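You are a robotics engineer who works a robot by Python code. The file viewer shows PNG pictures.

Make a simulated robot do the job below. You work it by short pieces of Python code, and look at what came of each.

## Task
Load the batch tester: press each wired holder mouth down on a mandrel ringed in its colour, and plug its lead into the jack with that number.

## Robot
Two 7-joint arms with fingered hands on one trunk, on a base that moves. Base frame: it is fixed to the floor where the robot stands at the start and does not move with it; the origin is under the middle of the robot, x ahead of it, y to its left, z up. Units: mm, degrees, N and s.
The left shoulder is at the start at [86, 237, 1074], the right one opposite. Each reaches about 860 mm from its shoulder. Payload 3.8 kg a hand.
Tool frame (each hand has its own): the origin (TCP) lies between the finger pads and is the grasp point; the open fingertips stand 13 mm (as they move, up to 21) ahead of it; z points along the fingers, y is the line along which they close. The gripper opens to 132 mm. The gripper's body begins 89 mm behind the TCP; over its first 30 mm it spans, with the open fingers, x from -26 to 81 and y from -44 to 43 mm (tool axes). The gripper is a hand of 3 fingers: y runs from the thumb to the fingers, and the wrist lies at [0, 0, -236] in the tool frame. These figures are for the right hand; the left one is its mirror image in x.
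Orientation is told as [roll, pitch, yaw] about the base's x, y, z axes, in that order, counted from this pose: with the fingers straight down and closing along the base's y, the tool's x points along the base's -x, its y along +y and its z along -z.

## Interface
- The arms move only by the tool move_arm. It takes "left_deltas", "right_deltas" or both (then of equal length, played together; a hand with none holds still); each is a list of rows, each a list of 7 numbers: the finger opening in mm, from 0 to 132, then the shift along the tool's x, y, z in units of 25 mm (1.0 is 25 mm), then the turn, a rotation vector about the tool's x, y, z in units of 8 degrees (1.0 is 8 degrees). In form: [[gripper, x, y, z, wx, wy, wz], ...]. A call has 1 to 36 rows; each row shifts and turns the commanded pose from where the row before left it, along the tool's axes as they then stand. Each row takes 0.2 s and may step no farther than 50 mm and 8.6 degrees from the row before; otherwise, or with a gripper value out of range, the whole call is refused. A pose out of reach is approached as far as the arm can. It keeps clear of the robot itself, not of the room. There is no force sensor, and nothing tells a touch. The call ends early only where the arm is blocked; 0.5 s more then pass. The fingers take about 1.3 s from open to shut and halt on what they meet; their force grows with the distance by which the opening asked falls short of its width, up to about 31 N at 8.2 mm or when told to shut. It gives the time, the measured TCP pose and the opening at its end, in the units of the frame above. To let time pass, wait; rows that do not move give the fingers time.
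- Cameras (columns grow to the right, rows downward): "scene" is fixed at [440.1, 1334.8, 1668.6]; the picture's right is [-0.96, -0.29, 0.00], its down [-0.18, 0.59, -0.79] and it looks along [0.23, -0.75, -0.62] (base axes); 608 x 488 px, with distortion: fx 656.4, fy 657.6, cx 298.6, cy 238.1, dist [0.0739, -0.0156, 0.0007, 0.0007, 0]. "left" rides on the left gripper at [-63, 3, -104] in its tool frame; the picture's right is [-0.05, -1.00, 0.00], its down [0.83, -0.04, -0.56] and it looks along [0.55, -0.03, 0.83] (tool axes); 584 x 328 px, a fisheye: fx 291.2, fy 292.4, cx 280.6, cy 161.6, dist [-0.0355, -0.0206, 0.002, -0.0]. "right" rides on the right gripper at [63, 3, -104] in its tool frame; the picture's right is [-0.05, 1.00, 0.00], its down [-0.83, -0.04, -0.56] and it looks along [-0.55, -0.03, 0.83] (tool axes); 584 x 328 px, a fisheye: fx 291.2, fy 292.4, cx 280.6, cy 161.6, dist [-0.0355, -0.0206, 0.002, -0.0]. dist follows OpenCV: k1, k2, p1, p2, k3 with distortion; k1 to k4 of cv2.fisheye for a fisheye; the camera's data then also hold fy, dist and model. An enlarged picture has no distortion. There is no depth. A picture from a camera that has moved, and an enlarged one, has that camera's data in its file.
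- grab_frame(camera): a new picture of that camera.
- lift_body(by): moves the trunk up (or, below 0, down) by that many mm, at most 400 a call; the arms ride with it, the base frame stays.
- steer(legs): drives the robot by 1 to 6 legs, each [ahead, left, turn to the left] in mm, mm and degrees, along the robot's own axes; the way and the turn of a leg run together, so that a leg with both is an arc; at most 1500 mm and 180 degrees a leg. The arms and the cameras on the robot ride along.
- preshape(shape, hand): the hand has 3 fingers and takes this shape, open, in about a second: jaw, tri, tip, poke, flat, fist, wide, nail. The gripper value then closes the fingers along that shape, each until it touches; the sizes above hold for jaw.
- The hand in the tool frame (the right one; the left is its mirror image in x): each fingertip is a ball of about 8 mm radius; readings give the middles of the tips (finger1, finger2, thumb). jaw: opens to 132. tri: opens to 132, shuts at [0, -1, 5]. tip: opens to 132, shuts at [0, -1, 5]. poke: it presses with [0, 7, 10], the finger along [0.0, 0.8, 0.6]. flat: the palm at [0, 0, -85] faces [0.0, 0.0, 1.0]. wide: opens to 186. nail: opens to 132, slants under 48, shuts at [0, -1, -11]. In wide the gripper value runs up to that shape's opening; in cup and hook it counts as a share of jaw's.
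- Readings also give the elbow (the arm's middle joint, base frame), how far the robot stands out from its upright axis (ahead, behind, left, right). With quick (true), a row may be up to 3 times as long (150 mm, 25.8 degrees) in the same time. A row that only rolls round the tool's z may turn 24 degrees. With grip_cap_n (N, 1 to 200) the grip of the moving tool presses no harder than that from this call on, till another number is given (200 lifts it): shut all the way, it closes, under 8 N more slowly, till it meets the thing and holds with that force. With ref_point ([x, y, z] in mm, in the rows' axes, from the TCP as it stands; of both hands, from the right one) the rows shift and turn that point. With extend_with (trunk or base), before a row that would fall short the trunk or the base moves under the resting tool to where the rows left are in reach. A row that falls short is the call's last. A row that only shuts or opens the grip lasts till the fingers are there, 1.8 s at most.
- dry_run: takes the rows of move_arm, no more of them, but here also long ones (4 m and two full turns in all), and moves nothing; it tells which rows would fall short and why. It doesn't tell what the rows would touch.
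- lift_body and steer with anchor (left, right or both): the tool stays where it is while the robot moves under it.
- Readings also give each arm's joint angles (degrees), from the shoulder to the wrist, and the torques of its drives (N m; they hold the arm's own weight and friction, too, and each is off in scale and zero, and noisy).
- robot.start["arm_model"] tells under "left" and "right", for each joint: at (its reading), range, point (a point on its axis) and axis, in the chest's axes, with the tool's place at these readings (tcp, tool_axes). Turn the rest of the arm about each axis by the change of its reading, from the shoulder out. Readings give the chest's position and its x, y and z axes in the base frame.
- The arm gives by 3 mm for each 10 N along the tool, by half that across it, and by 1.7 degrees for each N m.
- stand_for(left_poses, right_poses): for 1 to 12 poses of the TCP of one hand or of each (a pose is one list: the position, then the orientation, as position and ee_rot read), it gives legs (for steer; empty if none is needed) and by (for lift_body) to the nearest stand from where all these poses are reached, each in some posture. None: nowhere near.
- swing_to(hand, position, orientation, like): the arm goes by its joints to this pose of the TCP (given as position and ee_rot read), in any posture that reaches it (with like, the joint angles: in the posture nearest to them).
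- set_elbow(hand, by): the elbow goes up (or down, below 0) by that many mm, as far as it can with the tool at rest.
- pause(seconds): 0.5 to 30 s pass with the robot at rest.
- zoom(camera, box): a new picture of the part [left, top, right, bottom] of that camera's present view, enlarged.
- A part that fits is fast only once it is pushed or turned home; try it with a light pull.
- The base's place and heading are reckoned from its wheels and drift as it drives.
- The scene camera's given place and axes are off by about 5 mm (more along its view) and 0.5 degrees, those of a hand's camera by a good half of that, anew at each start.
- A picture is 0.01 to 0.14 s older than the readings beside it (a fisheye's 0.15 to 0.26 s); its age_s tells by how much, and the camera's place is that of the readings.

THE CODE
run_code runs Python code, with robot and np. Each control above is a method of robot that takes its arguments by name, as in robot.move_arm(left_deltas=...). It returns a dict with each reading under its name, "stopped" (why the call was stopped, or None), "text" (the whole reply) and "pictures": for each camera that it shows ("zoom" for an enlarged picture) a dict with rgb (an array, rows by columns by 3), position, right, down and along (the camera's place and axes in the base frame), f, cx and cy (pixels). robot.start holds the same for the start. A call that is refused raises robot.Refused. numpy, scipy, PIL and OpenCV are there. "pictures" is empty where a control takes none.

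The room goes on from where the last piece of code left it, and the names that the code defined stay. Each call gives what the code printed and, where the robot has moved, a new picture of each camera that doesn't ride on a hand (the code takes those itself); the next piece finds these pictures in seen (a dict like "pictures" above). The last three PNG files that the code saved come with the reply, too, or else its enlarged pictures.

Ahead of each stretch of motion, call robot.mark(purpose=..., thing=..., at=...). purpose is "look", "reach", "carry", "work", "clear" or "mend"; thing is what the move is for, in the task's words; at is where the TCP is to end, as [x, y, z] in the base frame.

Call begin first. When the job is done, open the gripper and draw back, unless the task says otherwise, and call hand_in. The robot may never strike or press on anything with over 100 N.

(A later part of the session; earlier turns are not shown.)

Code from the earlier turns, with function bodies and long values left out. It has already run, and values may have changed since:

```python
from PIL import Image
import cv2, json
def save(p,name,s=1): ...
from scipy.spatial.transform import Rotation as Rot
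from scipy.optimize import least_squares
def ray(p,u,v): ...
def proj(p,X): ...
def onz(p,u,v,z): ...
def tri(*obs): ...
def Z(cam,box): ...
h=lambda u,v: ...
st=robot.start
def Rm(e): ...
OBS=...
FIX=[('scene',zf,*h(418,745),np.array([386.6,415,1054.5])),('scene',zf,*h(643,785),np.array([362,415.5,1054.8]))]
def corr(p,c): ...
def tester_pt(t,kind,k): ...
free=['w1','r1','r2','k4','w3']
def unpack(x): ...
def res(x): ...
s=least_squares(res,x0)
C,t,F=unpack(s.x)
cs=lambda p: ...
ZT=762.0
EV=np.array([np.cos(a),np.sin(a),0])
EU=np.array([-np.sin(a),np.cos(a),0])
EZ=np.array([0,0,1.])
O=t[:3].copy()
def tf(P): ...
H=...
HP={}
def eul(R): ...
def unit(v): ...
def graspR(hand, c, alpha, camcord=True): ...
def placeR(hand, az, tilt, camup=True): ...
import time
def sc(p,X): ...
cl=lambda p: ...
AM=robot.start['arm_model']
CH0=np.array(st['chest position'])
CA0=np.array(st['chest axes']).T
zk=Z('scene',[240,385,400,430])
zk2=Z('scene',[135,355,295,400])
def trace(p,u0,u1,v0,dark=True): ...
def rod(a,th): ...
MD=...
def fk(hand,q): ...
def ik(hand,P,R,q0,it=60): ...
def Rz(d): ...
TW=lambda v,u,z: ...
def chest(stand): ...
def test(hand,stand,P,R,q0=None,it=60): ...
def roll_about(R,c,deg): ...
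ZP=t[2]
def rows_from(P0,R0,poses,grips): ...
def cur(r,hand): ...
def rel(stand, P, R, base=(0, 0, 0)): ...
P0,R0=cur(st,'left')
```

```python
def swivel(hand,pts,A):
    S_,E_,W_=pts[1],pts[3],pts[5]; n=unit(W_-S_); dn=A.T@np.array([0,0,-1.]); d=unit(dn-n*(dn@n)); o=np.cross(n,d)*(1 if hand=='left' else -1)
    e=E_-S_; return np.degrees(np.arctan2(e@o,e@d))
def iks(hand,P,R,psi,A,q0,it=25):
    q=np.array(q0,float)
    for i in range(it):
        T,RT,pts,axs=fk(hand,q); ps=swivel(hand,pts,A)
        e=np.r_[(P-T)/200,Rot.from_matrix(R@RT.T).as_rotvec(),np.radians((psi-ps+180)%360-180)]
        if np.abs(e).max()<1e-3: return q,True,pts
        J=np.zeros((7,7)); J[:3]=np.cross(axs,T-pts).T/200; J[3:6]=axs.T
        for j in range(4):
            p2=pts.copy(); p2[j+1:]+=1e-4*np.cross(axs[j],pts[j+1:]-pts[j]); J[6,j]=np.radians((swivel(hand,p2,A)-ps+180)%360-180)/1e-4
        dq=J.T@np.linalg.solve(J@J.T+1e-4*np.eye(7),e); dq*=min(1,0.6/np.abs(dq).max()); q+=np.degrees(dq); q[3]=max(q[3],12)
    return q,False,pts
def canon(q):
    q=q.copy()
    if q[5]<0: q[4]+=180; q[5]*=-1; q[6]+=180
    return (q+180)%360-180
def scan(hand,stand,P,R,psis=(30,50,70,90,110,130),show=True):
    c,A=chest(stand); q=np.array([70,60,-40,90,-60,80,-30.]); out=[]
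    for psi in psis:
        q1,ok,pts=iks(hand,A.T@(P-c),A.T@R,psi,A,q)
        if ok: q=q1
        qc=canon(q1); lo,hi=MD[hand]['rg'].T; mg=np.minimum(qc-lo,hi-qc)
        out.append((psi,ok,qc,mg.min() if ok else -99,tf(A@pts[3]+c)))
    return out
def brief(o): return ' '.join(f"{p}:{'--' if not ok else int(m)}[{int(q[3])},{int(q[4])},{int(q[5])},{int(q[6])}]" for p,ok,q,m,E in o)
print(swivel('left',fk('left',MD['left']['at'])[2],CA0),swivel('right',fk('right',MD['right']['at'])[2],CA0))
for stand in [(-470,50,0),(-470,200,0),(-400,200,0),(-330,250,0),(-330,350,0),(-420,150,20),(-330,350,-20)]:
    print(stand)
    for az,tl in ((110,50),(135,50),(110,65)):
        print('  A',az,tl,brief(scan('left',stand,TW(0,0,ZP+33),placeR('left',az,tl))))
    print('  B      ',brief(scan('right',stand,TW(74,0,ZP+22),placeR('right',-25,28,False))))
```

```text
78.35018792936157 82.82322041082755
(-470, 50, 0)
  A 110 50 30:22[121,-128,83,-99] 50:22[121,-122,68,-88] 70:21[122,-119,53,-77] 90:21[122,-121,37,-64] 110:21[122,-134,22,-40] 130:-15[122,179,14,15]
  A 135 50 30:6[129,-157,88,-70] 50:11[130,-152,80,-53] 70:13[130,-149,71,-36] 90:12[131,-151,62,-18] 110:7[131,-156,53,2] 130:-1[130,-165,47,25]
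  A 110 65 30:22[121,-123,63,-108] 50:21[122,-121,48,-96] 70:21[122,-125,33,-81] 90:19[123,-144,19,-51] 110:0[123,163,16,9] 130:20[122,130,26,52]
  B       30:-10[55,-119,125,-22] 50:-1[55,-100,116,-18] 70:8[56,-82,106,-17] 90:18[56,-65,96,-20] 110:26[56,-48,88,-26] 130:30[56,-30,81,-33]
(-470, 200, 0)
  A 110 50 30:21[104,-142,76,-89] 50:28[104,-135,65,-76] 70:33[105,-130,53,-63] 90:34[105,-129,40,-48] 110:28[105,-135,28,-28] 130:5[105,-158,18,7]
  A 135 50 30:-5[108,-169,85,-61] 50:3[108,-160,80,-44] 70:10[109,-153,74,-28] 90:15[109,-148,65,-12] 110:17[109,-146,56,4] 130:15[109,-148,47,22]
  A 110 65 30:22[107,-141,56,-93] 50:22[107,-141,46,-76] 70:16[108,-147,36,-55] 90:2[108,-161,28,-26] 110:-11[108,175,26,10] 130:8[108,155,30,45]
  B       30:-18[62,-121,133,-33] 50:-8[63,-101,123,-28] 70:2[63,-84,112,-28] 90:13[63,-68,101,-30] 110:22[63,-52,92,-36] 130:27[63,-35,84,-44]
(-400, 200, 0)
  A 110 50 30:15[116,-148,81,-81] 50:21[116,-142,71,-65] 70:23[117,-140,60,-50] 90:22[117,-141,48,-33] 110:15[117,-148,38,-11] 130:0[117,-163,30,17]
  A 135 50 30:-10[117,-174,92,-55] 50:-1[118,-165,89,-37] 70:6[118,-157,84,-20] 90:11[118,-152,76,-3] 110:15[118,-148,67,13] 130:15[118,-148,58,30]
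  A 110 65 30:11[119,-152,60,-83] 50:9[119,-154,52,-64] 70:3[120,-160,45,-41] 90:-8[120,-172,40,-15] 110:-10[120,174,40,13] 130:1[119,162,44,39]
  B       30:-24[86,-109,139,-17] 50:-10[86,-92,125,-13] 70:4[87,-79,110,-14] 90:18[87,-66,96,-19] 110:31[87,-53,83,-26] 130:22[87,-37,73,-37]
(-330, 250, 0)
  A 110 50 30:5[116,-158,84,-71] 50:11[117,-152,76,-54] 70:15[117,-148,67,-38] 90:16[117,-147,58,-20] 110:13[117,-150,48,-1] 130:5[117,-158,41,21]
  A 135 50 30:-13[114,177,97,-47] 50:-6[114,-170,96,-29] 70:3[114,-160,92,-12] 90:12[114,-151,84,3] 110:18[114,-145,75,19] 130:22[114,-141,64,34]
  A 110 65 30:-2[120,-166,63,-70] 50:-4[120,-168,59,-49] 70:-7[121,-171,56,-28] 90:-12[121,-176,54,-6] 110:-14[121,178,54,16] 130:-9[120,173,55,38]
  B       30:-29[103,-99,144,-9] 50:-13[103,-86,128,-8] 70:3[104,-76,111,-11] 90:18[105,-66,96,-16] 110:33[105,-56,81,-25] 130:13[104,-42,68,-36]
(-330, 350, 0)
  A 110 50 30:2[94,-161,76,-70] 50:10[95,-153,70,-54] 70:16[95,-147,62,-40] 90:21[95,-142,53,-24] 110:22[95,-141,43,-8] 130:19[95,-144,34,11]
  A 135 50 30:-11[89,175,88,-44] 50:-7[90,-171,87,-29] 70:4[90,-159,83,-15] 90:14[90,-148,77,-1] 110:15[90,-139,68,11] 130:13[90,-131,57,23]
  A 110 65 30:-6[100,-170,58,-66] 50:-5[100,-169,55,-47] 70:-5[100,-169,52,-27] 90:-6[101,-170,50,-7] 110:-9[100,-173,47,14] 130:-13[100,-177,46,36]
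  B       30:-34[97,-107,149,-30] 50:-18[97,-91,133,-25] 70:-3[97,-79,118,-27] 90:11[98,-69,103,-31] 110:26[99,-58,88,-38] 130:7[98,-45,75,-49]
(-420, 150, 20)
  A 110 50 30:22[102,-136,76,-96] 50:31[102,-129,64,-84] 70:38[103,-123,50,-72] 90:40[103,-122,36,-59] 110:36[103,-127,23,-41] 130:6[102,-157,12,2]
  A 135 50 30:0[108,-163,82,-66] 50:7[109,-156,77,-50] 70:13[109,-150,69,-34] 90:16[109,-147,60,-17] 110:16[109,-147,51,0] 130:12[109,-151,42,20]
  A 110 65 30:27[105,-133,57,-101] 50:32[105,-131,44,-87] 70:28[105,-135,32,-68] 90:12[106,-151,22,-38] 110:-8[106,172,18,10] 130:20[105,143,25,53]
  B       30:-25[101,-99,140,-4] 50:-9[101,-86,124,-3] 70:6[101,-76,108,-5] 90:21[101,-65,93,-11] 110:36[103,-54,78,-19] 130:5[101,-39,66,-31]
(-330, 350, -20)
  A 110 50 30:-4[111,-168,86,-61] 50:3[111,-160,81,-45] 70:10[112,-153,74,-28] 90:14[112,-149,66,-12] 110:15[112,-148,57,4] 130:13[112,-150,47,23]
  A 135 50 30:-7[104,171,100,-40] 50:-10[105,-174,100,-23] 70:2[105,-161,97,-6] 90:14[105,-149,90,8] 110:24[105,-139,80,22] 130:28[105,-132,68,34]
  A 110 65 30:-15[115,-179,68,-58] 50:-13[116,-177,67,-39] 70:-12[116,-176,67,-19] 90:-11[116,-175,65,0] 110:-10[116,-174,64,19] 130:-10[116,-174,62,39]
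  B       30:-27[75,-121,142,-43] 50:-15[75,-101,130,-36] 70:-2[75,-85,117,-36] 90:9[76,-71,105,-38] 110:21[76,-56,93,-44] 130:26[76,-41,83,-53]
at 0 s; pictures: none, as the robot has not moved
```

```python
def pickpose(n,al,roll=0):
    B,N,P=HP[n]; c=unit((N-B)*[1,1,0]); R=graspR('left',c,al)
    if roll:  # lean the wrist toward -v
        R1=roll_about(R,c,roll); R2=roll_about(R,c,-roll); R=R1 if R1[:,2]@EV>R2[:,2]@EV else R2
    return B-5*R[:,2],R
import itertools
T0=time.time()
for n,roll in (('r1',15),('r2',10),('w1',0),('k1',0),('w2',0),('k3',0),('k2',0),('r3',0),('w3',15),('k4',20)):
    for al in (35,):
        P,R=pickpose(n,al,roll); Wr=P-236*R[:,2]; best=[]
        for v,u,hd in itertools.product((-420,-350,-290),range(-400,900,100),(20,0,-20,-40,-60)):
            c,A=chest((v,u,hd)); d=np.linalg.norm(c+A@[40,237,20]*0+A@np.array([40,237,20])-Wr)
            if d>605 or d<330: continue
            o=scan('left',(v,u,hd),P,R,psis=(80,100)); m=max(x[3] for x in o)
            if m>8: best.append((v,u,hd,int(d),int(o[0][3]),int(o[1][3]),int(o[0][2][6])))
        print(n,al,len(best))
        for hd in (20,0,-20,-40,-60):
            b=[x for x in best if x[2]==hd]
            if b: print('   ',hd,' '.join(f"({x[0]},{x[1]}):{x[3]}/{x[4]},{x[5]}/{x[6]}" for x in b[:9]))
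print(time.time()-T0)
```

```text
r1 35 52
    20 (-290,-400):598/38,40/15
    0 (-350,-400):570/56,56/23 (-350,-300):589/47,47/28 (-290,-400):512/61,63/37 (-290,-300):533/60,60/46 (-290,-200):570/45,47/49
    -20 (-420,-400):562/57,60/20 (-420,-300):573/54,55/28 (-420,-200):601/39,39/29 (-350,-400):493/58,57/35 (-350,-300):506/62,61/47 (-350,-200):538/64,64/53 (-350,-100):585/49,49/51 (-290,-400):435/42,41/46 (-290,-300):449/45,45/60
    -40 (-420,-400):509/56,57/24 (-420,-300):509/60,60/37 (-420,-200):527/63,68/46 (-420,-100):563/59,59/49 (-350,-400):441/45,46/36 (-350,-300):441/45,44/51 (-350,-200):462/50,49/62 (-350,-100):503/56,60/69 (-350,0):559/58,61/67
    -60 (-420,-400):496/46,32/19 (-420,-300):479/55,44/34 (-420,-200):482/56,57/46 (-420,-100):505/63,57/55 (-420,0):546/63,66/58 (-420,100):601/39,39/51 (-350,-400):431/38,24/27 (-350,-300):411/37,33/45 (-350,-200):414/39,39/61
r2 35 38
    0 (-290,-400):578/52,52/21 (-290,-300):595/44,44/27
    -20 (-350,-400):561/53,60/22 (-350,-300):570/56,56/30 (-350,-200):596/42,42/32 (-290,-400):502/55,60/34 (-290,-300):512/59,63/45 (-290,-200):541/61,64/51 (-290,-100):586/48,49/49
    -40 (-420,-400):578/48,51/11 (-420,-300):576/52,53/21 (-420,-200):590/45,46/27 (-350,-400):510/52,56/25 (-350,-300):507/56,58/38 (-350,-200):523/59,67/47 (-350,-100):558/61,61/50 (-290,-400):452/48,49/35 (-290,-300):448/47,46/49
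    -60 (-420,-400):565/46,48/9 (-420,-300):547/52,60/21 (-420,-200):548/56,57/31 (-420,-100):566/56,57/38 (-420,0):601/38,39/36 (-350,-400):499/45,31/20 (-350,-300):479/55,41/34 (-350,-200):479/56,56/47 (-350,-100):500/60,56/56
w1 35 81
    20 (-420,-400):600/36,40/8 (-420,-300):595/43,44/18 (-350,-400):532/42,54/23 (-350,-300):526/48,59/34 (-350,-200):539/45,47/42 (-350,-100):569/30,32/46 (-290,-400):474/45,51/31 (-290,-300):467/50,49/44 (-290,-200):481/52,53/55
    0 (-420,-400):519/42,54/23 (-420,-300):509/48,61/35 (-420,-200):520/53,62/45 (-420,-100):548/54,56/50 (-420,0):593/36,38/47 (-350,-400):451/44,46/32 (-350,-300):441/43,43/46 (-350,-200):453/46,46/58 (-350,-100):485/55,55/66
    -20 (-420,-400):457/41,49/27 (-420,-300):437/43,42/41 (-420,-200):439/43,42/54 (-420,-100):463/49,49/64 (-420,0):507/59,61/69 (-420,100):564/53,55/66 (-350,-400):393/34,34/33 (-350,-300):369/28,27/50 (-350,-200):372/27,26/66
    -40 (-420,-400):434/39,30/22 (-420,-300):396/34,35/38 (-420,-200):381/31,31/55 (-420,-100):391/33,32/69 (-420,0):426/40,39/79 (-420,100):480/54,53/83 (-420,200):546/62,63/79 (-350,-400):376/28,22/26 (-350,-300):331/19,20/44
    -60 (-420,-400):456/27,14/12 (-420,-300):400/30,16/28 (-420,-200):363/25,21/46 (-420,-100):352/24,25/64 (-420,0):368/28,29/78 (-420,100):409/37,36/87 (-420,200):468/51,50/90 (-420,300):540/61,68/85 (-350,-400):407/23,9/13
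k1 35 65
    20 (-290,100):518/-4,8/-59 (-290,200):520/0,12/-48 (-290,300):542/2,14/-41 (-290,400):580/4,13/-41
    0 (-420,300):579/0,9/-53 (-350,100):493/-4,9/-57 (-350,200):493/0,13/-44 (-350,300):512/3,16/-37 (-350,400):550/6,17/-34 (-350,500):602/6,13/-39 (-290,100):435/-3,12/-48 (-290,200):435/2,18/-35 (-290,300):457/7,22/-26
    -20 (-420,200):485/-2,11/-48 (-420,300):496/2,15/-38 (-420,400):526/5,17/-33 (-420,500):572/7,16/-34 (-350,100):427/-5,10/-53 (-350,200):416/0,16/-38 (-350,300):429/6,21/-27 (-350,400):464/11,25/-20 (-350,500):516/13,25/-19
    -40 (-420,200):434/-3,11/-48 (-420,300):431/1,16/-35 (-420,400):451/6,21/-26 (-420,500):491/10,24/-22 (-420,600):546/12,22/-23 (-350,100):397/-7,9/-58 (-350,200):367/-1,15/-40 (-350,300):364/5,22/-25 (-350,400):387/12,28/-15
    -60 (-420,200):426/-6,10/-57 (-420,300):403/0,15/-40 (-420,400):404/5,21/-27 (-420,500):430/10,24/-19 (-420,600):475/13,27/-16 (-420,700):535/14,25/-18 (-350,200):363/-5,12/-51 (-350,300):336/1,19/-32 (-350,400):338/9,22/-17
w2 35 20
    -20 (-290,100):514/-2,10/-50 (-290,200):538/1,13/-44 (-290,300):578/3,12/-44
    -40 (-350,200):524/-1,11/-48 (-350,300):553/1,12/-44 (-350,400):597/2,10/-47 (-290,100):454/-3,11/-47 (-290,200):466/1,16/-37 (-290,300):499/5,18/-31 (-290,400):548/7,18/-31
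    -60 (-350,200):484/-2,11/-49 (-350,300):499/0,13/-40 (-350,400):533/3,15/-37 (-350,500):582/4,13/-39 (-290,100):432/-5,11/-53 (-290,200):425/0,15/-39 (-290,300):442/4,19/-29 (-290,400):480/8,21/-25 (-290,500):534/9,21/-25
k3 35 16
    -20 (-290,400):565/0,10/-49 (-290,500):584/3,12/-44
    -40 (-350,500):573/0,10/-47 (-350,600):597/3,10/-45 (-290,400):506/0,12/-43 (-290,500):514/4,16/-34 (-290,600):541/8,19/-29 (-290,700):584/9,18/-30
    -60 (-350,500):536/0,10/-46 (-350,600):547/3,13/-38 (-350,700):575/5,14/-36 (-290,400):486/-2,11/-47 (-290,500):477/2,16/-35 (-290,600):489/7,20/-27 (-290,700):521/10,22/-22 (-290,800):568/12,21/-24
k2 35 68
    20 (-290,200):593/45,45/116 (-290,300):598/38,40/126
    0 (-350,100):583/49,50/105 (-350,200):568/42,44/121 (-350,300):570/37,32/132 (-350,400):589/33,27/138 (-290,0):561/56,60/97 (-290,100):526/44,47/117 (-290,200):509/36,30/132 (-290,300):512/27,18/144 (-290,400):533/20,11/151
    -20 (-420,100):590/45,46/97 (-420,200):567/45,50/116 (-420,300):561/39,35/129 (-420,400):573/34,27/137 (-420,500):602/31,27/140 (-350,0):567/56,56/90 (-350,100):525/48,54/112 (-350,200):499/38,34/128 (-350,300):493/30,20/141
    -40 (-420,100):564/56,57/97 (-420,200):527/45,48/117 (-420,300):508/37,31/132 (-420,400):508/28,19/143 (-420,500):528/21,12/150 (-420,600):564/18,10/153 (-350,0):559/51,40/84 (-350,100):503/49,39/107 (-350,200):462/39,36/126
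    -60 (-420,100):580/38,28/85 (-420,200):530/40,28/108 (-420,300):494/39,32/126 (-420,400):477/31,21/140 (-420,500):481/21,11/150 (-420,600):505/15,6/156 (-420,700):547/12,4/159 (-420,800):602/16,11/155 (-350,0):594/31,22/68
r3 35 72
    20 (-290,200):581/50,51/108 (-290,300):566/41,41/124 (-290,400):569/36,30/135 (-290,500):589/31,25/140
    0 (-350,100):594/43,43/88 (-350,200):559/48,55/111 (-350,300):541/39,37/127 (-350,400):541/33,25/138 (-350,500):560/25,18/146 (-350,600):594/24,18/147 (-290,0):594/43,43/74 (-290,100):541/54,67/100 (-290,200):503/42,43/120
    -20 (-420,200):567/53,57/103 (-420,300):541/42,43/121 (-420,400):533/36,28/135 (-420,500):544/27,19/144 (-420,600):572/23,16/148 (-350,100):549/58,57/93 (-350,200):503/46,50/115 (-350,300):474/37,30/131 (-350,400):465/26,15/145
    -40 (-420,100):599/41,40/74 (-420,200):544/54,52/101 (-420,300):504/43,43/120 (-420,400):482/35,26/135 (-420,500):480/24,14/147 (-420,600):498/16,6/155 (-420,700):534/11,3/160 (-420,800):586/12,6/159 (-350,100):546/46,34/86
    -60 (-420,200):565/35,24/89 (-420,300):510/36,23/111 (-420,400):471/37,27/129 (-420,500):451/28,17/143 (-420,600):452/17,6/154 (-420,700):475/10,0/161 (-350,100):584/29,19/69 (-350,200):512/28,16/95 (-350,300):452/30,17/117
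w3 35 6
    -40 (-290,100):595/18,23/-153 (-290,200):595/23,30/-145
    -60 (-290,100):578/16,22/-155 (-290,200):564/21,29/-145 (-290,300):568/16,24/-138 (-290,400):588/15,21/-134
k4 35 2
    -60 (-290,100):594/21,29/-148 (-290,200):599/21,32/-141
9.664014101028442
at 0 s; pictures: none, as the robot has not moved
```

```python
ps=(-420,170,15)
Pw,Rw=rel(ps,TW(130,-90,1010),placeR('right',-60,20,False)); print(Pw,eul(Rw))
o=scan('right',ps,TW(130,-90,1010),placeR('right',-60,20,False)); print(brief(o)); print([x[2] for x in o])
qa=MD['right']['at']; qb=o[3][2]
for s_ in np.linspace(0,1,9):
    T,RT,pts,_=fk('right',qa+(qb-qa)*s_); T=CA0@T+CH0; P0=np.array(st['right_position']); d=unit(Pw-P0)
    print(T,np.linalg.norm(np.cross(T-P0,d)),CA0@pts[3]+CH0)
for stand in [(-330,-250,-25),(-320,-200,-25),(-340,-250,-30)]:
  for n in('r1','r2'):
    P,R=pickpose(n,30,0); print(stand,n,brief(scan('left',stand,P,R)))
for az in (100,110,120): print(az,brief(scan('left',ps,TW(0,0,ZP+33),placeR('left',az,60))),'\n  ',brief(scan('left',ps,TW(20,110,ZP+200),placeR('left',az,60))))
print(brief(scan('right',ps,TW(74,0,ZP+22),placeR('right',-25,25,False)))); print(brief(scan('right',ps,TW(35,68,ZP+75),placeR('right',-50,25,False))))
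```

```text
[ 464. -393. 1010.] [  0. -20. 105.]
30:-27[86,-92,142,19] 50:-13[86,-79,128,18] 70:0[86,-67,114,13] 90:13[88,-56,101,6] 110:-1[87,-44,88,-4] 130:-109[86,-29,80,-15]
[array([ 73.,  62.,  15.,  87., -92., 142.,  20.]), array([ 71.,  75.,   2.,  86., -79., 128.,  18.]), array([ 74.,  88., -17.,  87., -67., 114.,  14.]), array([105., 100., -63.,  88., -56., 101.,   6.]), array([ 172.,   95., -145.,   87.,  -45.,   89.,   -4.]), array([-176.,   83., -173.,   87.,  -30.,   80.,  -16.])]
[ 372.   16. 1057.] 1.1981306584669933 [ 399. -257. 1174.]
[ 495.   73. 1089.] 136.20441064342927 [ 394. -302. 1168.]
[ 612.   66. 1179.] 274.5375765036007 [ 382. -346. 1162.]
[ 664.   17. 1280.] 366.61592442692864 [ 364. -388. 1156.]
[ 647.  -28. 1336.] 388.77512355554666 [ 340. -426. 1153.]
[ 602.  -59. 1311.] 338.4675057945972 [ 311. -460. 1151.]
[ 565. -110. 1211.] 235.58876808900933 [ 277. -488. 1152.]
[ 531. -224. 1087.] 119.28074336987332 [ 240. -511. 1155.]
[ 464. -394. 1010.] 0.1434113177891217 [ 200. -528. 1160.]
(-330, -250, -25) r1 30:20[72,-124,94,44] 50:31[72,-108,83,49] 70:44[73,-93,70,52] 90:56[73,-77,58,51] 110:53[74,-58,46,45] 130:26[73,-32,37,31]
(-330, -250, -25) r2 30:25[53,-123,89,34] 50:33[54,-106,81,38] 70:43[54,-88,71,39] 90:52[54,-70,62,37] 110:52[54,-50,53,32] 130:30[54,-26,47,22]
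(-320, -200, -25) r1 30:23[69,-126,91,47] 50:34[70,-110,80,53] 70:45[70,-95,69,56] 90:57[70,-78,57,55] 110:52[71,-59,45,49] 130:27[70,-34,36,36]
(-320, -200, -25) r2 30:27[50,-124,87,37] 50:35[51,-107,79,41] 70:44[51,-89,70,42] 90:49[51,-71,60,41] 110:49[51,-50,52,35] 130:30[51,-27,46,26]
(-340, -250, -30) r1 30:19[75,-123,95,44] 50:30[75,-108,84,50] 70:43[76,-93,71,52] 90:56[76,-77,58,51] 110:56[77,-58,45,45] 130:25[76,-33,36,31]
(-340, -250, -30) r2 30:23[57,-123,91,34] 50:32[57,-105,82,39] 70:42[58,-88,72,40] 90:52[58,-71,62,38] 110:56[58,-50,53,32] 130:29[58,-26,46,21]
100 30:27[100,-125,64,-109] 50:37[101,-118,51,-99] 70:42[101,-114,36,-88] 90:42[101,-116,21,-74] 110:17[101,-146,8,-31] 130:31[101,126,12,68] 
   30:30[110,-107,84,-100] 50:33[110,-98,68,-97] 70:32[111,-88,51,-95] 90:32[111,-76,33,-99] 110:32[111,-50,17,-117] 130:-3[111,24,13,175]
110 30:24[106,-139,63,-95] 50:27[107,-136,52,-80] 70:26[107,-137,40,-63] 90:18[107,-145,29,-40] 110:-3[107,-167,22,-4] 130:1[107,162,23,39] 
   30:26[117,-118,85,-89] 50:26[117,-111,69,-81] 70:25[118,-105,52,-75] 90:25[118,-101,35,-69] 110:25[118,-99,17,-62] 130:18[118,145,1,61]
120 30:10[110,-153,65,-80] 50:12[111,-151,57,-63] 70:10[111,-153,49,-43] 90:4[111,-159,42,-21] 110:-5[111,-169,37,4] 130:-13[111,177,36,33] 
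   30:21[122,-130,89,-79] 50:20[123,-124,74,-67] 70:20[123,-120,59,-57] 90:19[124,-120,43,-45] 110:19[124,-128,27,-26] 130:3[124,-160,15,14]
30:-25[99,-104,140,-8] 50:-9[99,-90,124,-6] 70:5[99,-78,109,-7] 90:21[100,-67,93,-12] 110:36[101,-56,78,-20] 130:10[100,-41,66,-31]
30:-17[115,-90,132,36] 50:0[115,-81,114,35] 70:17[115,-72,97,31] 90:27[116,-63,81,24] 110:26[117,-53,65,14] 130:-1[115,-36,52,0]
at 0 s; pictures: none, as the robot has not moved
```

```python
Pw,Rw=rel(ps,TW(140,-20,1010),placeR('right',-45,20,False)); print(Pw,eul(Rw))
o=scan('right',ps,TW(140,-20,1010),placeR('right',-45,20,False),psis=(50,70,90,95,100)); print(brief(o)); print([x[2] for x in o])
fl=lambda a:[float(v) for v in a]
robot.mark(purpose='reach',thing='plug',at=fl(Pw))
try:
    r=robot.swing_to(hand='right',position=fl(Pw),orientation=fl(eul(Rw)),like=fl(o[3][2])); print(r['text'])
except robot.Refused as e: print('refused',e)
```

```text
[ 492. -328. 1010.] [  0. -20. 120.]
50:-14[83,-80,129,11] 70:-1[84,-68,116,7] 90:11[85,-56,103,0] 95:14[85,-54,100,-1] 100:18[85,-51,96,-4]
[array([ 83.,  67., -11.,  84., -80., 130.,  12.]), array([ 91.,  79., -33.,  84., -68., 116.,   7.]), array([114.,  88., -70.,  85., -57., 103.,   0.]), array([123.,  89., -82.,  86., -54., 100.,  -2.]), array([133.,  89., -95.,  86., -51.,  97.,  -4.])]
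time: 5.4
left_position: [374.2, 341.3, 1060.0]
left_ee_rot: [0.0, 0.0, 0.1]
left_gripper_width: 132.0
left_shape: jaw
left_fingertips: [[-12.5, 73.6, 5.5], [12.1, 74.1, 5.2], [-0.4, -75.1, 3.9]]
left_joint angles: [91.9, 99.5, -26.1, 116.0, -61.0, 115.4, -38.4]
left_joint torques: [6.36, 4.09, 5.46, -1.34, 0.02, -0.06, 0.13]
left_elbow: [187.4, 532.4, 1154.9]
right_position: [491.1, -330.0, 1011.1]
right_ee_rot: [0.1, -20.3, 119.7]
right_gripper_width: 132.0
right_shape: jaw
right_fingertips: [[12.3, 74.4, 5.1], [-12.0, 73.8, 5.1], [0.5, -74.9, 3.4]]
right_joint angles: [125.0, 88.9, -84.4, 85.0, -53.4, 99.9, -2.2]
right_joint torques: [6.55, 0.3, 5.63, -2.97, 0.15, 0.09, -0.08]
right_elbow: [254.6, -495.7, 1181.4]
trunk travel left (down, up): [-375.0, 107.0]
robot x, y, heading: [-1.0, 2.1, -0.1]
stands out: [587.0, 280.0, 599.0, 565.0]
chest position: [40.4, -0.3, 1073.0]
chest axes: [[0.8917, 0.0, -0.4525], [0.0, 1.0, 0.0001], [0.4525, -0.0001, 0.8917]]
at 5 s; pictures: scene
```

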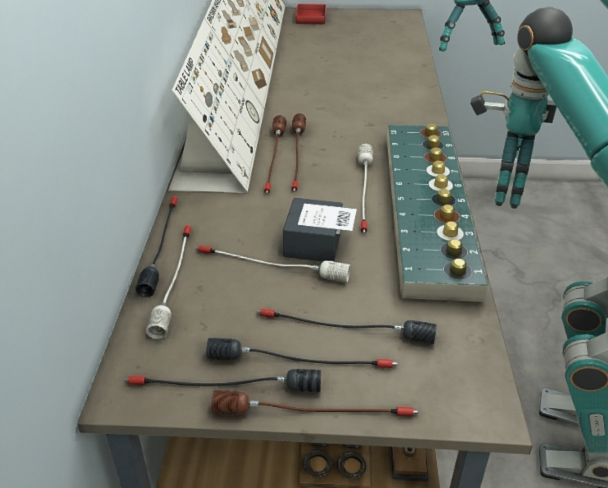

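```python
np.set_printoptions(precision=1,suppress=True,linewidth=170)
R1=robot.grab_frame(camera='right')['pictures']['right']; save(R1,'a.png',2)
zf2=Z('scene',[430,0,515,60]); save(zf2,'b.png',2)
P,Rr=cur(r,'right'); T=np.array(r['right_fingertips'])@Rr.T+P; print(T,proj(cs(zf2),T)*2)
print(proj(corr(R1,C['right']),[tester_pt(t,'J',k) for k in range(1,11)])*2)
```

```text
[[ 431.3 -375.4 1002.2]
 [ 420.6 -355.3 1010.6]
 [ 555.8 -292.2 1007.6]] [[ 970.8  650.6]
 [1035.2  654.1]
 [ 210.6  719.5]]
[[328.7 459.1]
 [322.8 441.3]
 [316.1 420.5]
 [308.7 396. ]
 [300.3 367. ]
 [291.  332.4]
 [280.8 290.5]
 [269.8 239.6]
 [258.7 177.8]
 [248.7 103.3]]
at 5 s; pictures: a.png, b.png
```

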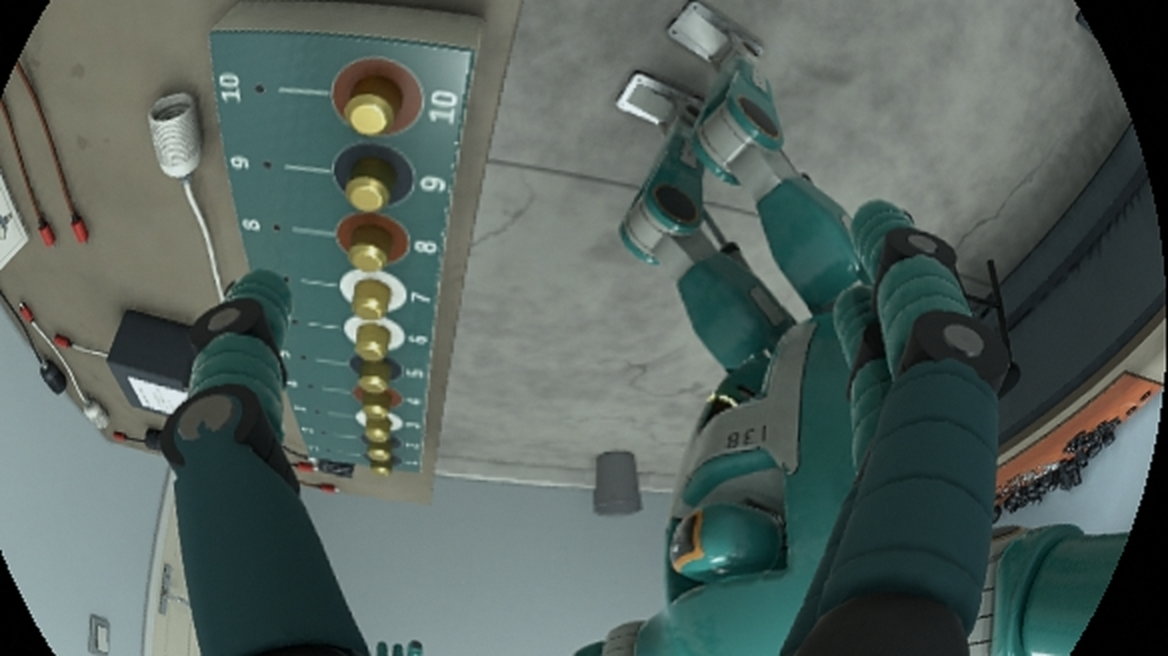

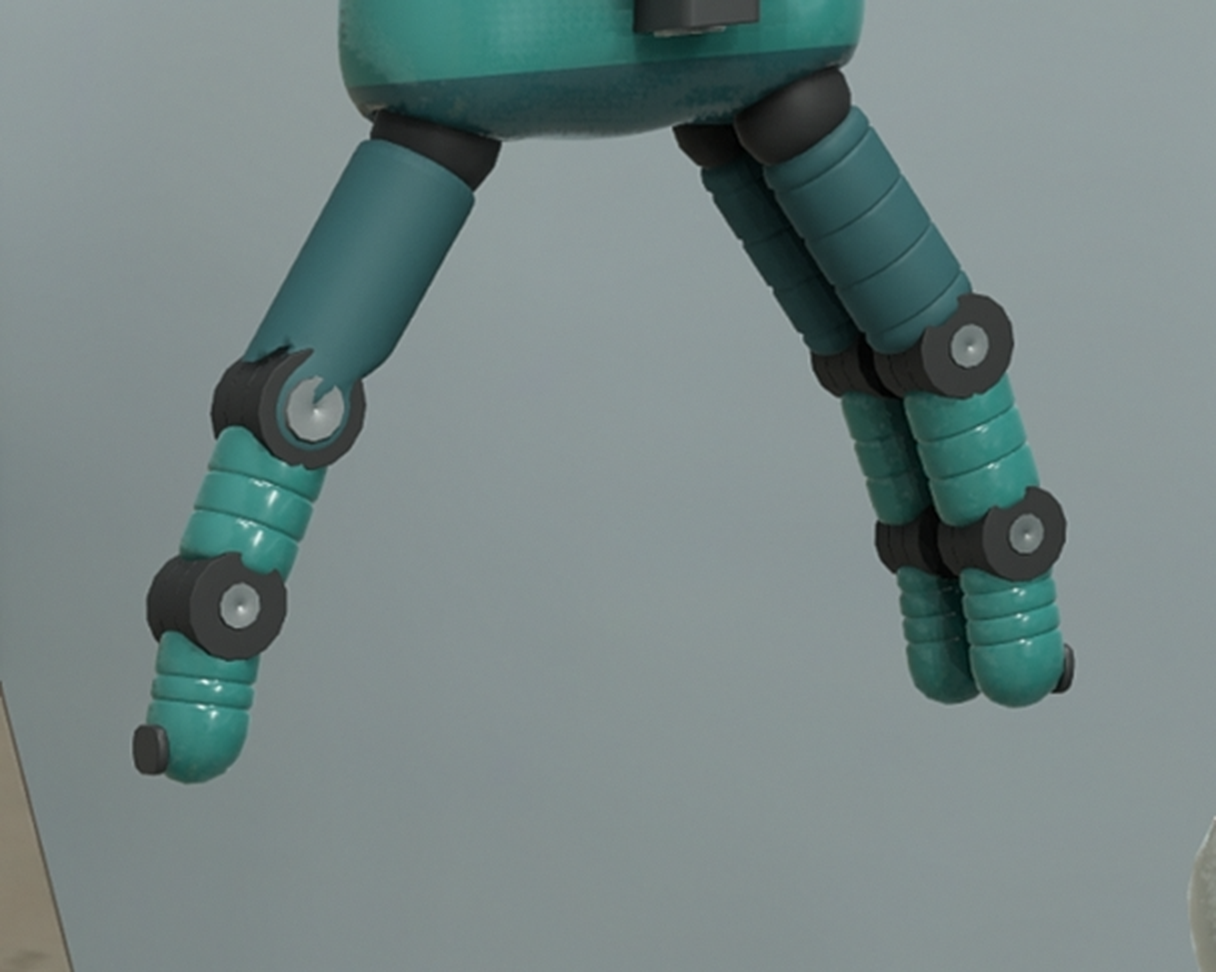

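```python
from scipy import ndimage as ndi
def ortho(p,X0,half,res,ea=None,eb=None):
    ea=-EU if ea is None else ea; eb=-EV if eb is None else eb
    n=int(2*half/res)+1; g=(np.arange(n)-(n-1)/2)*res; A_,B_=np.meshgrid(g,g)
    X=X0+A_[...,None]*ea+B_[...,None]*eb; uv=proj(p,X.reshape(-1,3)).reshape(n,n,2).astype(np.float32)
    return cv2.remap(p['rgb'],uv[...,0],uv[...,1],cv2.INTER_LINEAR,borderValue=(255,0,255)),X
def frame(cam): return robot.grab_frame(camera=cam)['pictures'][cam]
def zoom_at(cam,full,X,mm):
    # full: corrected whole picture of that camera; returns raw zoom round X
    u,v=proj(full,X); d=np.linalg.norm(np.array(X)-full['position']); hh=max(full['f']*mm/d,8); Hh,Ww=full['rgb'].shape[:2]
    box=[max(u-hh,0),max(v-hh,0),min(u+hh,Ww),min(v+hh,Hh)]
    if box[2]-box[0]<10 or box[3]-box[1]<10: return None
    try: return Z(cam,box)
    except robot.Refused as e: return None
def find_jack(p,X0,half=14):
    res=0.15; im,X=ortho(p,X0,half,res); g=im.astype(float)
    yy,xx=np.mgrid[-40:41,-40:41]*res; rr=np.hypot(xx,yy)
    inner=(rr<2.4)*1.0; outer=((rr>4.4)&(rr<6))*1.0; ring=((rr>2.9)&(rr<3.5))*1.0
    G=g[...,1]; f=lambda a,k:cv2.filter2D(a,-1,k/k.sum(),borderType=cv2.BORDER_REPLICATE)
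    mo=f(G,outer); so=np.sqrt(np.maximum(f(G*G,outer)-mo**2,0)); teal=f(g[...,1]-g[...,0],outer)
    score=(mo-f(G,inner)-1.5*so)/(mo+5)*(teal>10)
    i,j=np.unravel_index(np.argmax(score),score.shape); sc_=score[i,j]
    if sc_<0.15 or min(i,j)<30 or max(i,j)>G.shape[0]-31: return None,sc_,im
    sub=G[i-28:i+29,j-28:j+29]; r2=rr[12:-12,12:-12]; lo=np.median(sub[r2<1.8]); w=np.clip((lo+0.6*(mo[i,j]-lo)-sub)/(0.4*(mo[i,j]-lo)),0,1)*(r2<4.1)
    ci,cj=ndi.center_of_mass(w); ci+=i-28; cj+=j-28
    Xc=X[0,0]+(X[0,1]-X[0,0])*cj+(X[1,0]-X[0,0])*ci
    cv2.drawMarker(im,(int(round(cj)),int(round(ci))),(255,255,0),cv2.MARKER_CROSS,10,1)
    return Xc,sc_,im
ims=[]; full=corr(R1,C['right'])
for k in (10,9,8,6):
    X0=tester_pt(t,'J',k); z=zoom_at('right',full,X0,30); Xc,s_,im=find_jack(corr(z,C['right']),X0,20); ims.append(im)
    print(k,s_,None if Xc is None else tf(Xc)-tf(X0))
    if Xc is not None: OBS.append(('right',z,*proj(corr(z,C['right']),Xc),('J',k)))
Image.fromarray(np.hstack(ims)).save('a.png')
zr4=Z('right',[140,20,230,200]); save(zr4,'b.png',2); zr5=Z('right',[10,30,110,140]); save(zr5,'c.png',2)
```

```text
10 0.4281479993367677 [ -8.5 -10.6   0. ]
9 0.4788429707939218 [ -7.9 -11.8   0. ]
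8 0.5094638121391311 [ -7.5 -13.2   0. ]
6 0.3811880136387803 None
at 5 s; pictures: a.png, b.png, c.png
```

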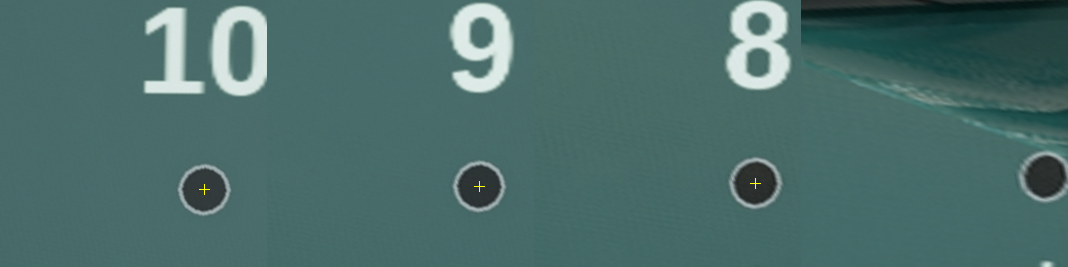

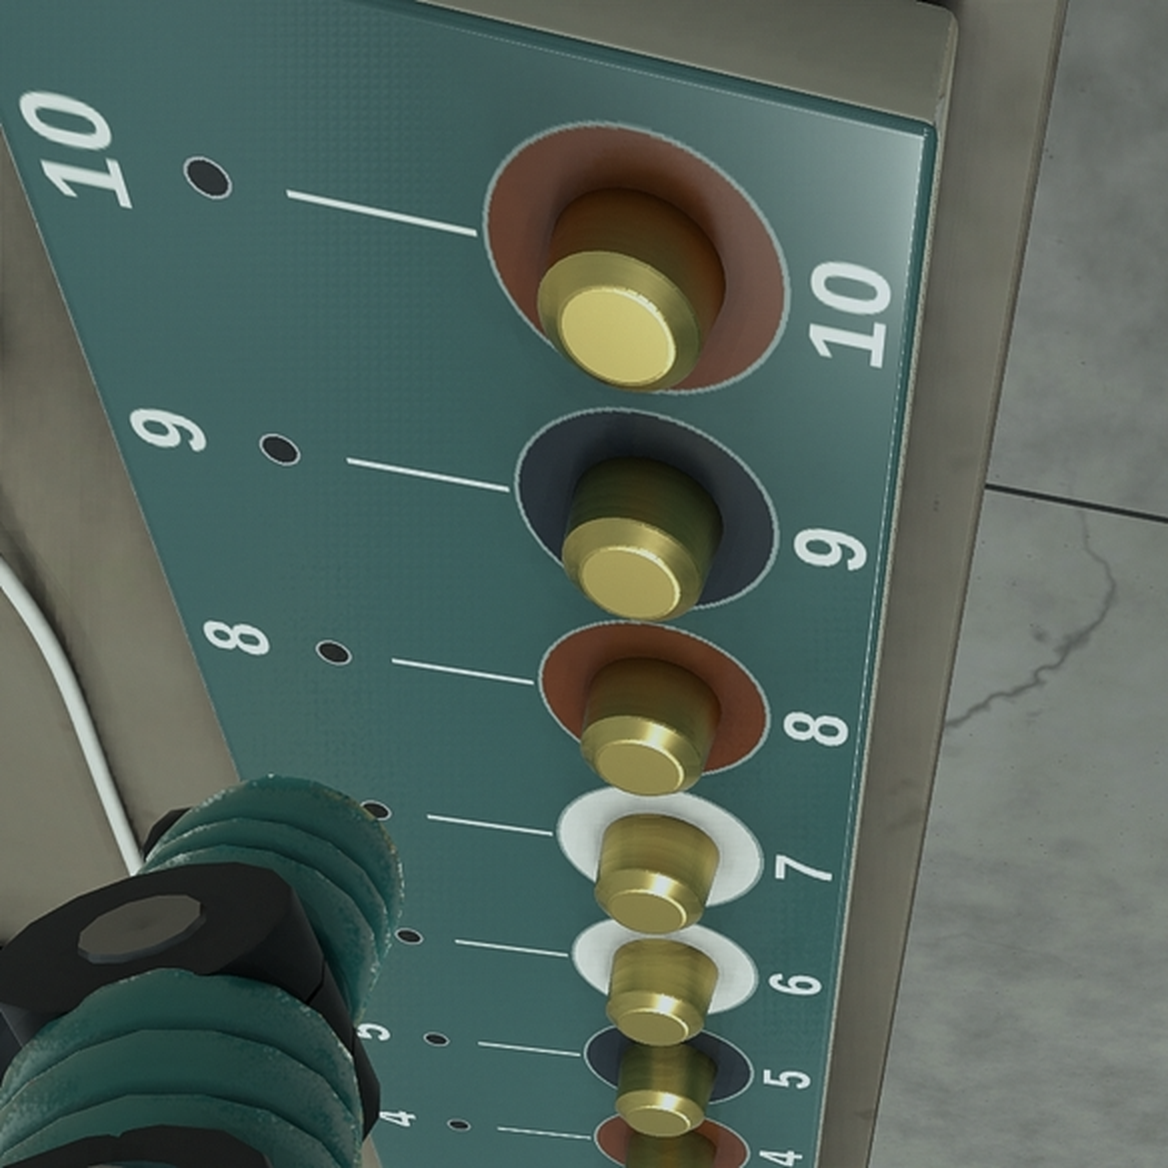

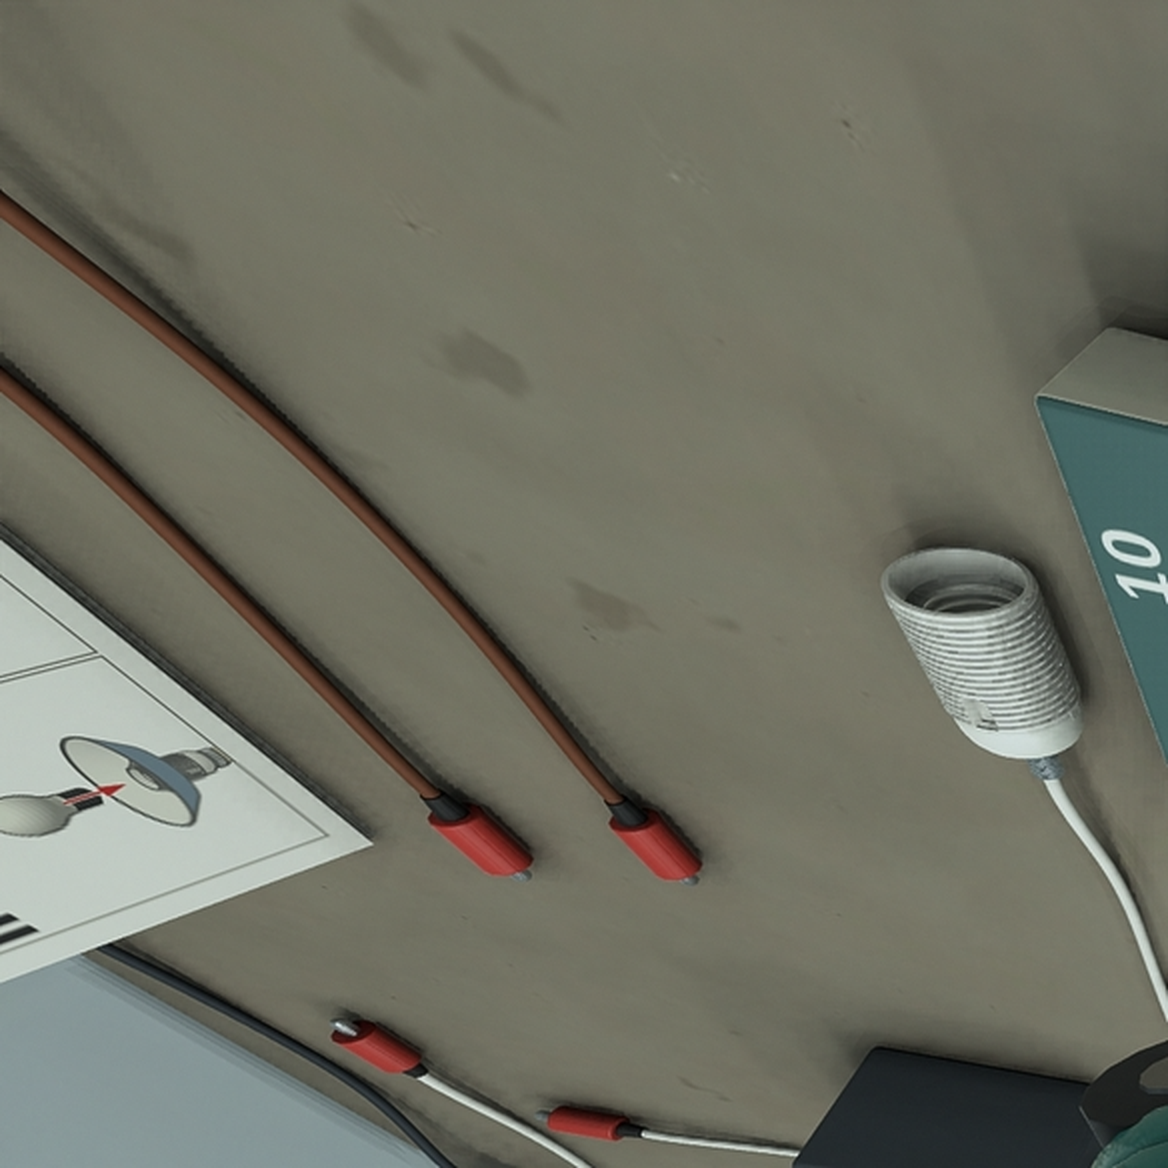

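```python
L1=frame('left'); tipz={}
ims=[]
for hand,full in (('right',R1),('left',L1)):
    P,Rr=cur(r,hand); T=np.array(r[hand+'_fingertips'])@Rr.T+P; row=[]
    for i in (0,2):
        z=zoom_at(hand,full,T[i],22); tipz[hand,i]=(z,T[i]); im=z['rgb'].copy(); zc_=corr(z,C[hand])
        d=unit(T[i]-zc_['position']); e1=unit(np.cross(d,EZ)); e2=np.cross(d,e1)
        for a_ in np.linspace(0,2*np.pi,40):
            u,v=proj(zc_,T[i]+8.3*(np.cos(a_)*e1+np.sin(a_)*e2)); cv2.circle(im,(int(round(u)),int(round(v))),1,(255,255,0),-1)
        row.append(im)
    ims.append(np.hstack(row))
Image.fromarray(np.vstack(ims)).save('a.png')
```

```text
at 5 s; pictures: a.png
```

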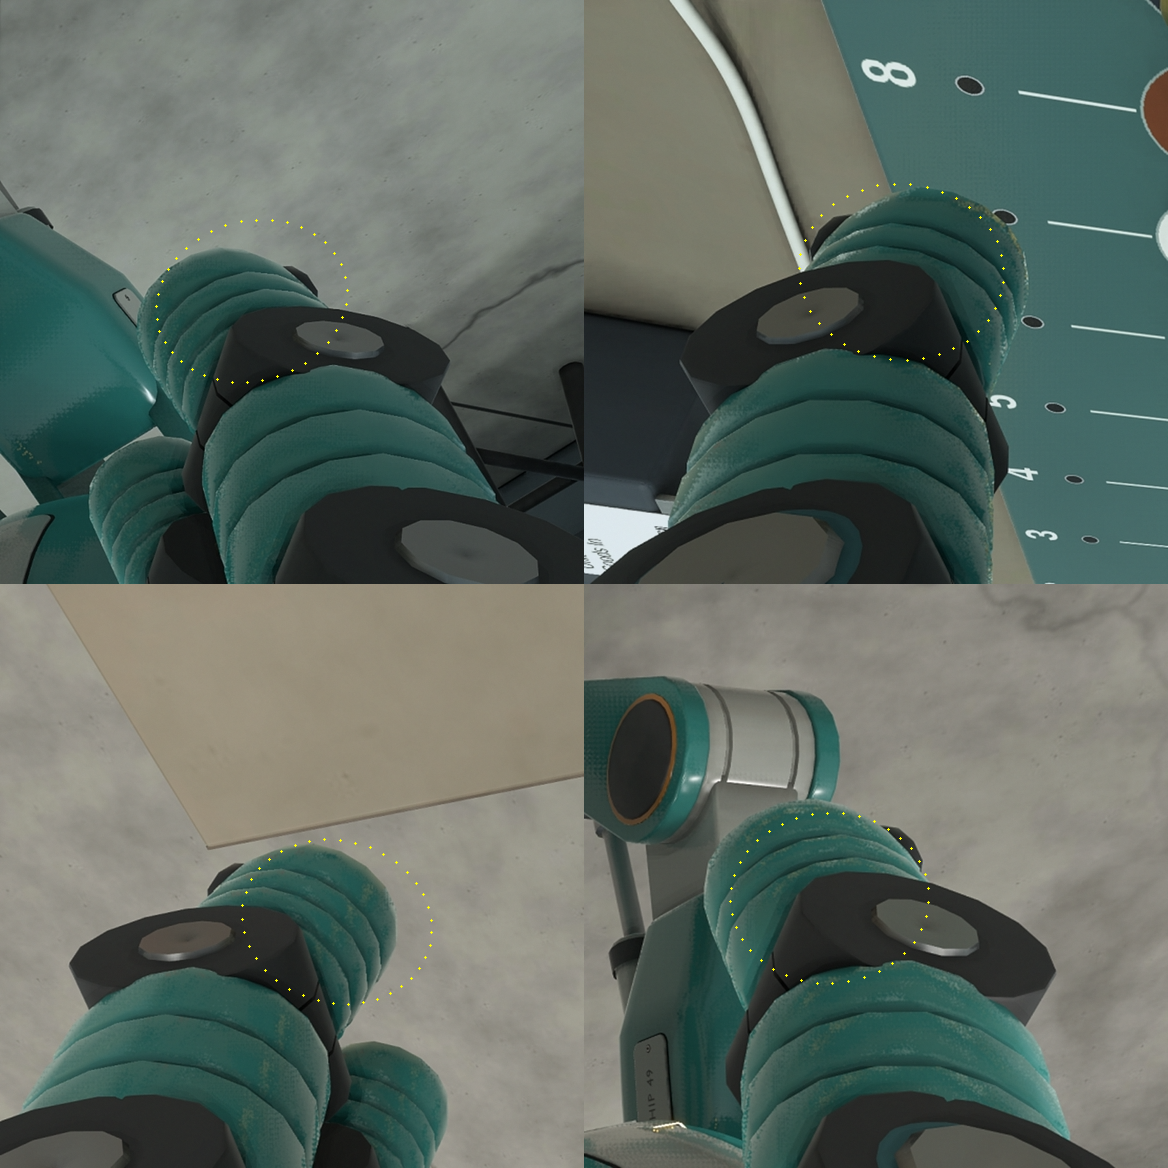

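```python
for k,(u,v) in {10:(618,336),9:(630,583),8:(641,767),7:(647,909),6:(655,1024)}.items(): OBS.append(('right',zr4,*h(u,v),('M',k)))
for k,(u,v) in {6:(410,936),5:(436,1039),4:(458,1125)}.items(): OBS.append(('right',zr4,*h(u,v),('J',k)))
OBS+=[('right',zr5,*h(657,844),('P','r1')),('right',zr5,*h(481,841),('P','r2')),('right',zr5,*h(376,1047),('P','w3'))]
TIP=[('right',tipz['right',0],233,330),('right',tipz['right',2],916-584,282),('left',tipz['left',0],301,929-584),('left',tipz['left',2],813-584,891-584)]
P,Rr=cur(r,'right'); T=np.array(r['right_fingertips'])@Rr.T+P
FIX+=[('scene',zf2,*h(952,658),T[0]),('scene',zf2,*h(1016,662),T[1]),('scene',zf2,*h(197,733),T[2])]
vid=lambda cam,p:(cam,)+tuple(np.round(p['position']).astype(int))
def bundle():
    views=sorted({vid(o[0],o[1]) for o in OBS if o[0]!='scene'}); n0=26+2*len(free)
    def res(x):
        C,t,F=unpack(x); r_=[]; cache={}
        for cam,p,u,v,key in OBS:
            if id(p) not in cache:
                c=C[cam].copy()
                if cam!='scene': i=views.index(vid(cam,p)); c=c+x[n0+6*i:n0+6*i+6]
                cache[id(p)]=corr(p,c)
            X=F[key[1]] if key[0]=='P' else tester_pt(t,*key)
            r_+=list((proj(cache[id(p)],X)-[u,v])/(1.0 if key[0]!='P' else 2.0))
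        for cam,p,u,v,X in FIX: r_+=list((proj(corr(p,C[cam]),X)-[u,v])/4)
        for cam,(p,X),u,v in TIP: r_+=list((proj(corr(p,C[cam]),X)-[u,v])/6)
        r_+=list(C['scene']/[5,5,8,.5,.5,.5])+list(C['left']/[3,3,4,.3,.3,.3])+list(C['right']/[3,3,4,.3,.3,.3])
        r_+=list(x[n0:]/np.tile([.8,.8,.8,.15,.15,.15],len(views)))
        return np.array(r_)
    s2=least_squares(res,np.r_[s.x[:n0],np.zeros(6*len(views))]); return s2,views,n0
s,views,n0=bundle(); C,t,F=unpack(s.x)
np.set_printoptions(precision=2,suppress=True,linewidth=170)
print(C,t,F,np.sqrt(np.mean(s.fun**2)),np.abs(s.fun).max()); print(views,s.x[n0:].reshape(-1,6))
cov=np.linalg.inv(s.jac.T@s.jac); print(np.sqrt(np.diag(cov))[:26]); print(s.fun[2*len(OBS):2*len(OBS)+18])
```

```text
{'scene': array([-7.67,  1.66, -2.88, -0.49,  0.4 ,  0.3 ]), 'left': array([ 2.64, -1.51,  1.49, -0.04,  0.06,  0.26]), 'right': array([-0.17, -0.39, -0.68, -0.48, -0.06, -0.27])} [488.29  48.45 808.3   13.28  60.29  74.4   21.51] {'w1': array([641.84, 170.17, 765.45]), 'r1': array([838.28,  57.56, 765.45]), 'r2': array([899.4 ,  85.94, 765.45]), 'k4': array([1094.53,  204.05,  765.45]), 'w3': array([1016.6 ,  298.61,  765.45])} 0.6968160593157919 2.5507201319677053
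[('left', np.int64(438), np.int64(347), np.int64(1165)), ('right', np.int64(308), np.int64(21), np.int64(1160)), ('right', np.int64(537), np.int64(-413), np.int64(1085))] [[-0.51  0.13 -0.32 -0.02 -0.05 -0.02]
 [-1.6  -0.28  0.65  0.1  -0.31  0.38]
 [-0.93  0.97 -0.26 -0.28  0.02 -0.38]]
[2.5  1.66 3.77 0.08 0.09 0.12 0.59 0.59 0.63 0.2  0.15 0.14 0.53 0.48 0.57 0.13 0.13 0.11 0.58 0.59 0.79 0.07 0.09 0.2  0.24 1.46]
[-1.12  0.01  0.34 -0.18 -0.15 -0.17 -0.09 -0.22 -0.31 -0.91  1.37 -1.23  1.03  0.49  0.72 -0.93 -0.06  0.67]
at 5 s; pictures: none, as the robot has not moved
```

```python
np.set_printoptions(precision=1,suppress=True,linewidth=170)
a=np.radians(t[3]); EV=np.array([np.cos(a),np.sin(a),0]); EU=np.array([-np.sin(a),np.cos(a),0]); O=t[:3].copy(); ZP=t[2]; ZT=758.5
cs=lambda p:corr(p,C['scene'])
for n,(a_,b_,c_) in H.items():
    N=onz(cs(a_[0]),*a_[1:],ZT+19.3); B=onz(cs(b_[0]),*b_[1:],ZT+19.3); P=onz(cs(c_[0]),*c_[1:],ZT+7.6); HP[n]=(B,N,P); print(n,tf(B),tf(N),tf(P))
# ODO: world -> reckoned frame (rotation about z in deg, shift)
ODO={'a':0.0,'d':np.zeros(3)}
def w2o(P,R=None):
    Rr=Rz(ODO['a']); P2=Rr@(np.array(P)-O)+O+ODO['d']; return P2 if R is None else (P2,Rr@R)
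def o2w(P,R=None):
    Rr=Rz(ODO['a']).T; P2=Rr@(np.array(P)-O-ODO['d'])+O; return P2 if R is None else (P2,Rr@R)
def cw(cam,p):
    q=corr(p,C[cam])
    if cam=='scene': return q
    Rr=Rz(ODO['a']).T; q['position']=o2w(q['position'])
    for k in('right','down','along'): q[k]=Rr@q[k]
    return q
LAST={'r':r}
def pose(hand): return o2w(*cur(LAST['r'],hand))
def stand_now():
    x,y,hd=LAST['r']['robot x, y, heading']; P=tf(o2w([x,y,0])); return (P[0],P[1],hd-ODO['a']-t[3])
def report(r):
    LAST['r']=r; print('t',r['time'],'stopped',r['stopped'],'stand',np.array(stand_now()),'trunk',r['trunk travel left (down, up)'])
    for hand in('left','right'):
        P,R=pose(hand); q=np.array(r[hand+'_joint angles']); A=np.array(r['chest axes']).T
        print(' ',hand,tf(P),'w',r[hand+'_gripper_width'],'q',np.round(q),'swivel',round(swivel(hand,fk(hand,q)[2],A)),'elbow',np.round(tf(o2w(r[hand+'_elbow']))))
    for l in r['text'].split('\n'):
        if ':' not in l or any(w in l for w in('short','block','bump','back','touch')): print('  !',l)
def leg_to(s0,s1):
    th=np.radians(s1[2]-s0[2]); d=Rz(s0[2]).T[:2,:2]@np.array([s1[0]-s0[0],s1[1]-s0[1]])
    V=np.eye(2) if abs(th)<1e-4 else np.array([[np.sin(th),-(1-np.cos(th))],[1-np.cos(th),np.sin(th)]])/th
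    return fl(np.linalg.solve(V,d))+[float(np.degrees(th))]
def drive(*stands):
    s0=stand_now(); legs=[]
    for s1 in stands: legs.append(leg_to(s0,s1)); s0=s1
    print('legs',np.array(legs)); r=robot.steer(legs=legs); report(r); return r
print(stand_now())
robot.mark(purpose='reach',thing='brown holder',at=fl(HP['r1'][0]))
r=drive((-330,-250,-25))
```

```text
k1 [ 82.4 414.5 777.8] [128.4 406.3 777.8] [368.1 375.2 766.1]
k2 [436.5 476.  777.8] [390.1 476.4 777.8] [148.3 483.3 766.1]
k3 [289.8 538.6 777.8] [335.2 538.2 777.8] [577.7 544.9 766.1]
r3 [408.1 591.3 777.8] [361.9 590.7 777.8] [120.  583.6 766.1]
w2 [240.7 255.8 777.8] [285.9 243.9 777.8] [521.4 186.3 766.1]
w3 [568.  414.  777.8] [567.8 363.6 777.8] [572.4 122.3 766.1]
k4 [615.8 305.8 777.8] [615.1 254.2 777.8] [625.7  12.4 766.1]
w1 [ 168.2 -207.2  777.8] [ 168.3 -156.3  777.8] [177.9  80.6 766.1]
r1 [ 348.9 -362.7  777.8] [ 348.7 -303.9  777.8] [343.6 -71.8 766.1]
r2 [ 403.4 -350.6  777.8] [ 402.7 -290.2  777.8] [409.6 -59.4 766.1]
(np.float64(-486.8582327900045), np.float64(67.26803419890538), np.float64(-13.37835752323363))
legs [[ 252.9 -248.5  -11.6]]
t 8.4 stopped None stand [-338.  -247.2  -25.1] trunk [-374.0, 108.0]
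  left [ 147.9  -96.5 1060.3] w 132.0 q [ 92. 100. -26. 116. -61. 115. -38.] swivel 78 elbow [  58.  156. 1158.]
  right [ -29.  -751.9 1009.9] w 132.0 q [125.  89. -84.  85. -53. 100.  -2.] swivel 96 elbow [-313. -803. 1180.]
at 8 s; pictures: scene
```

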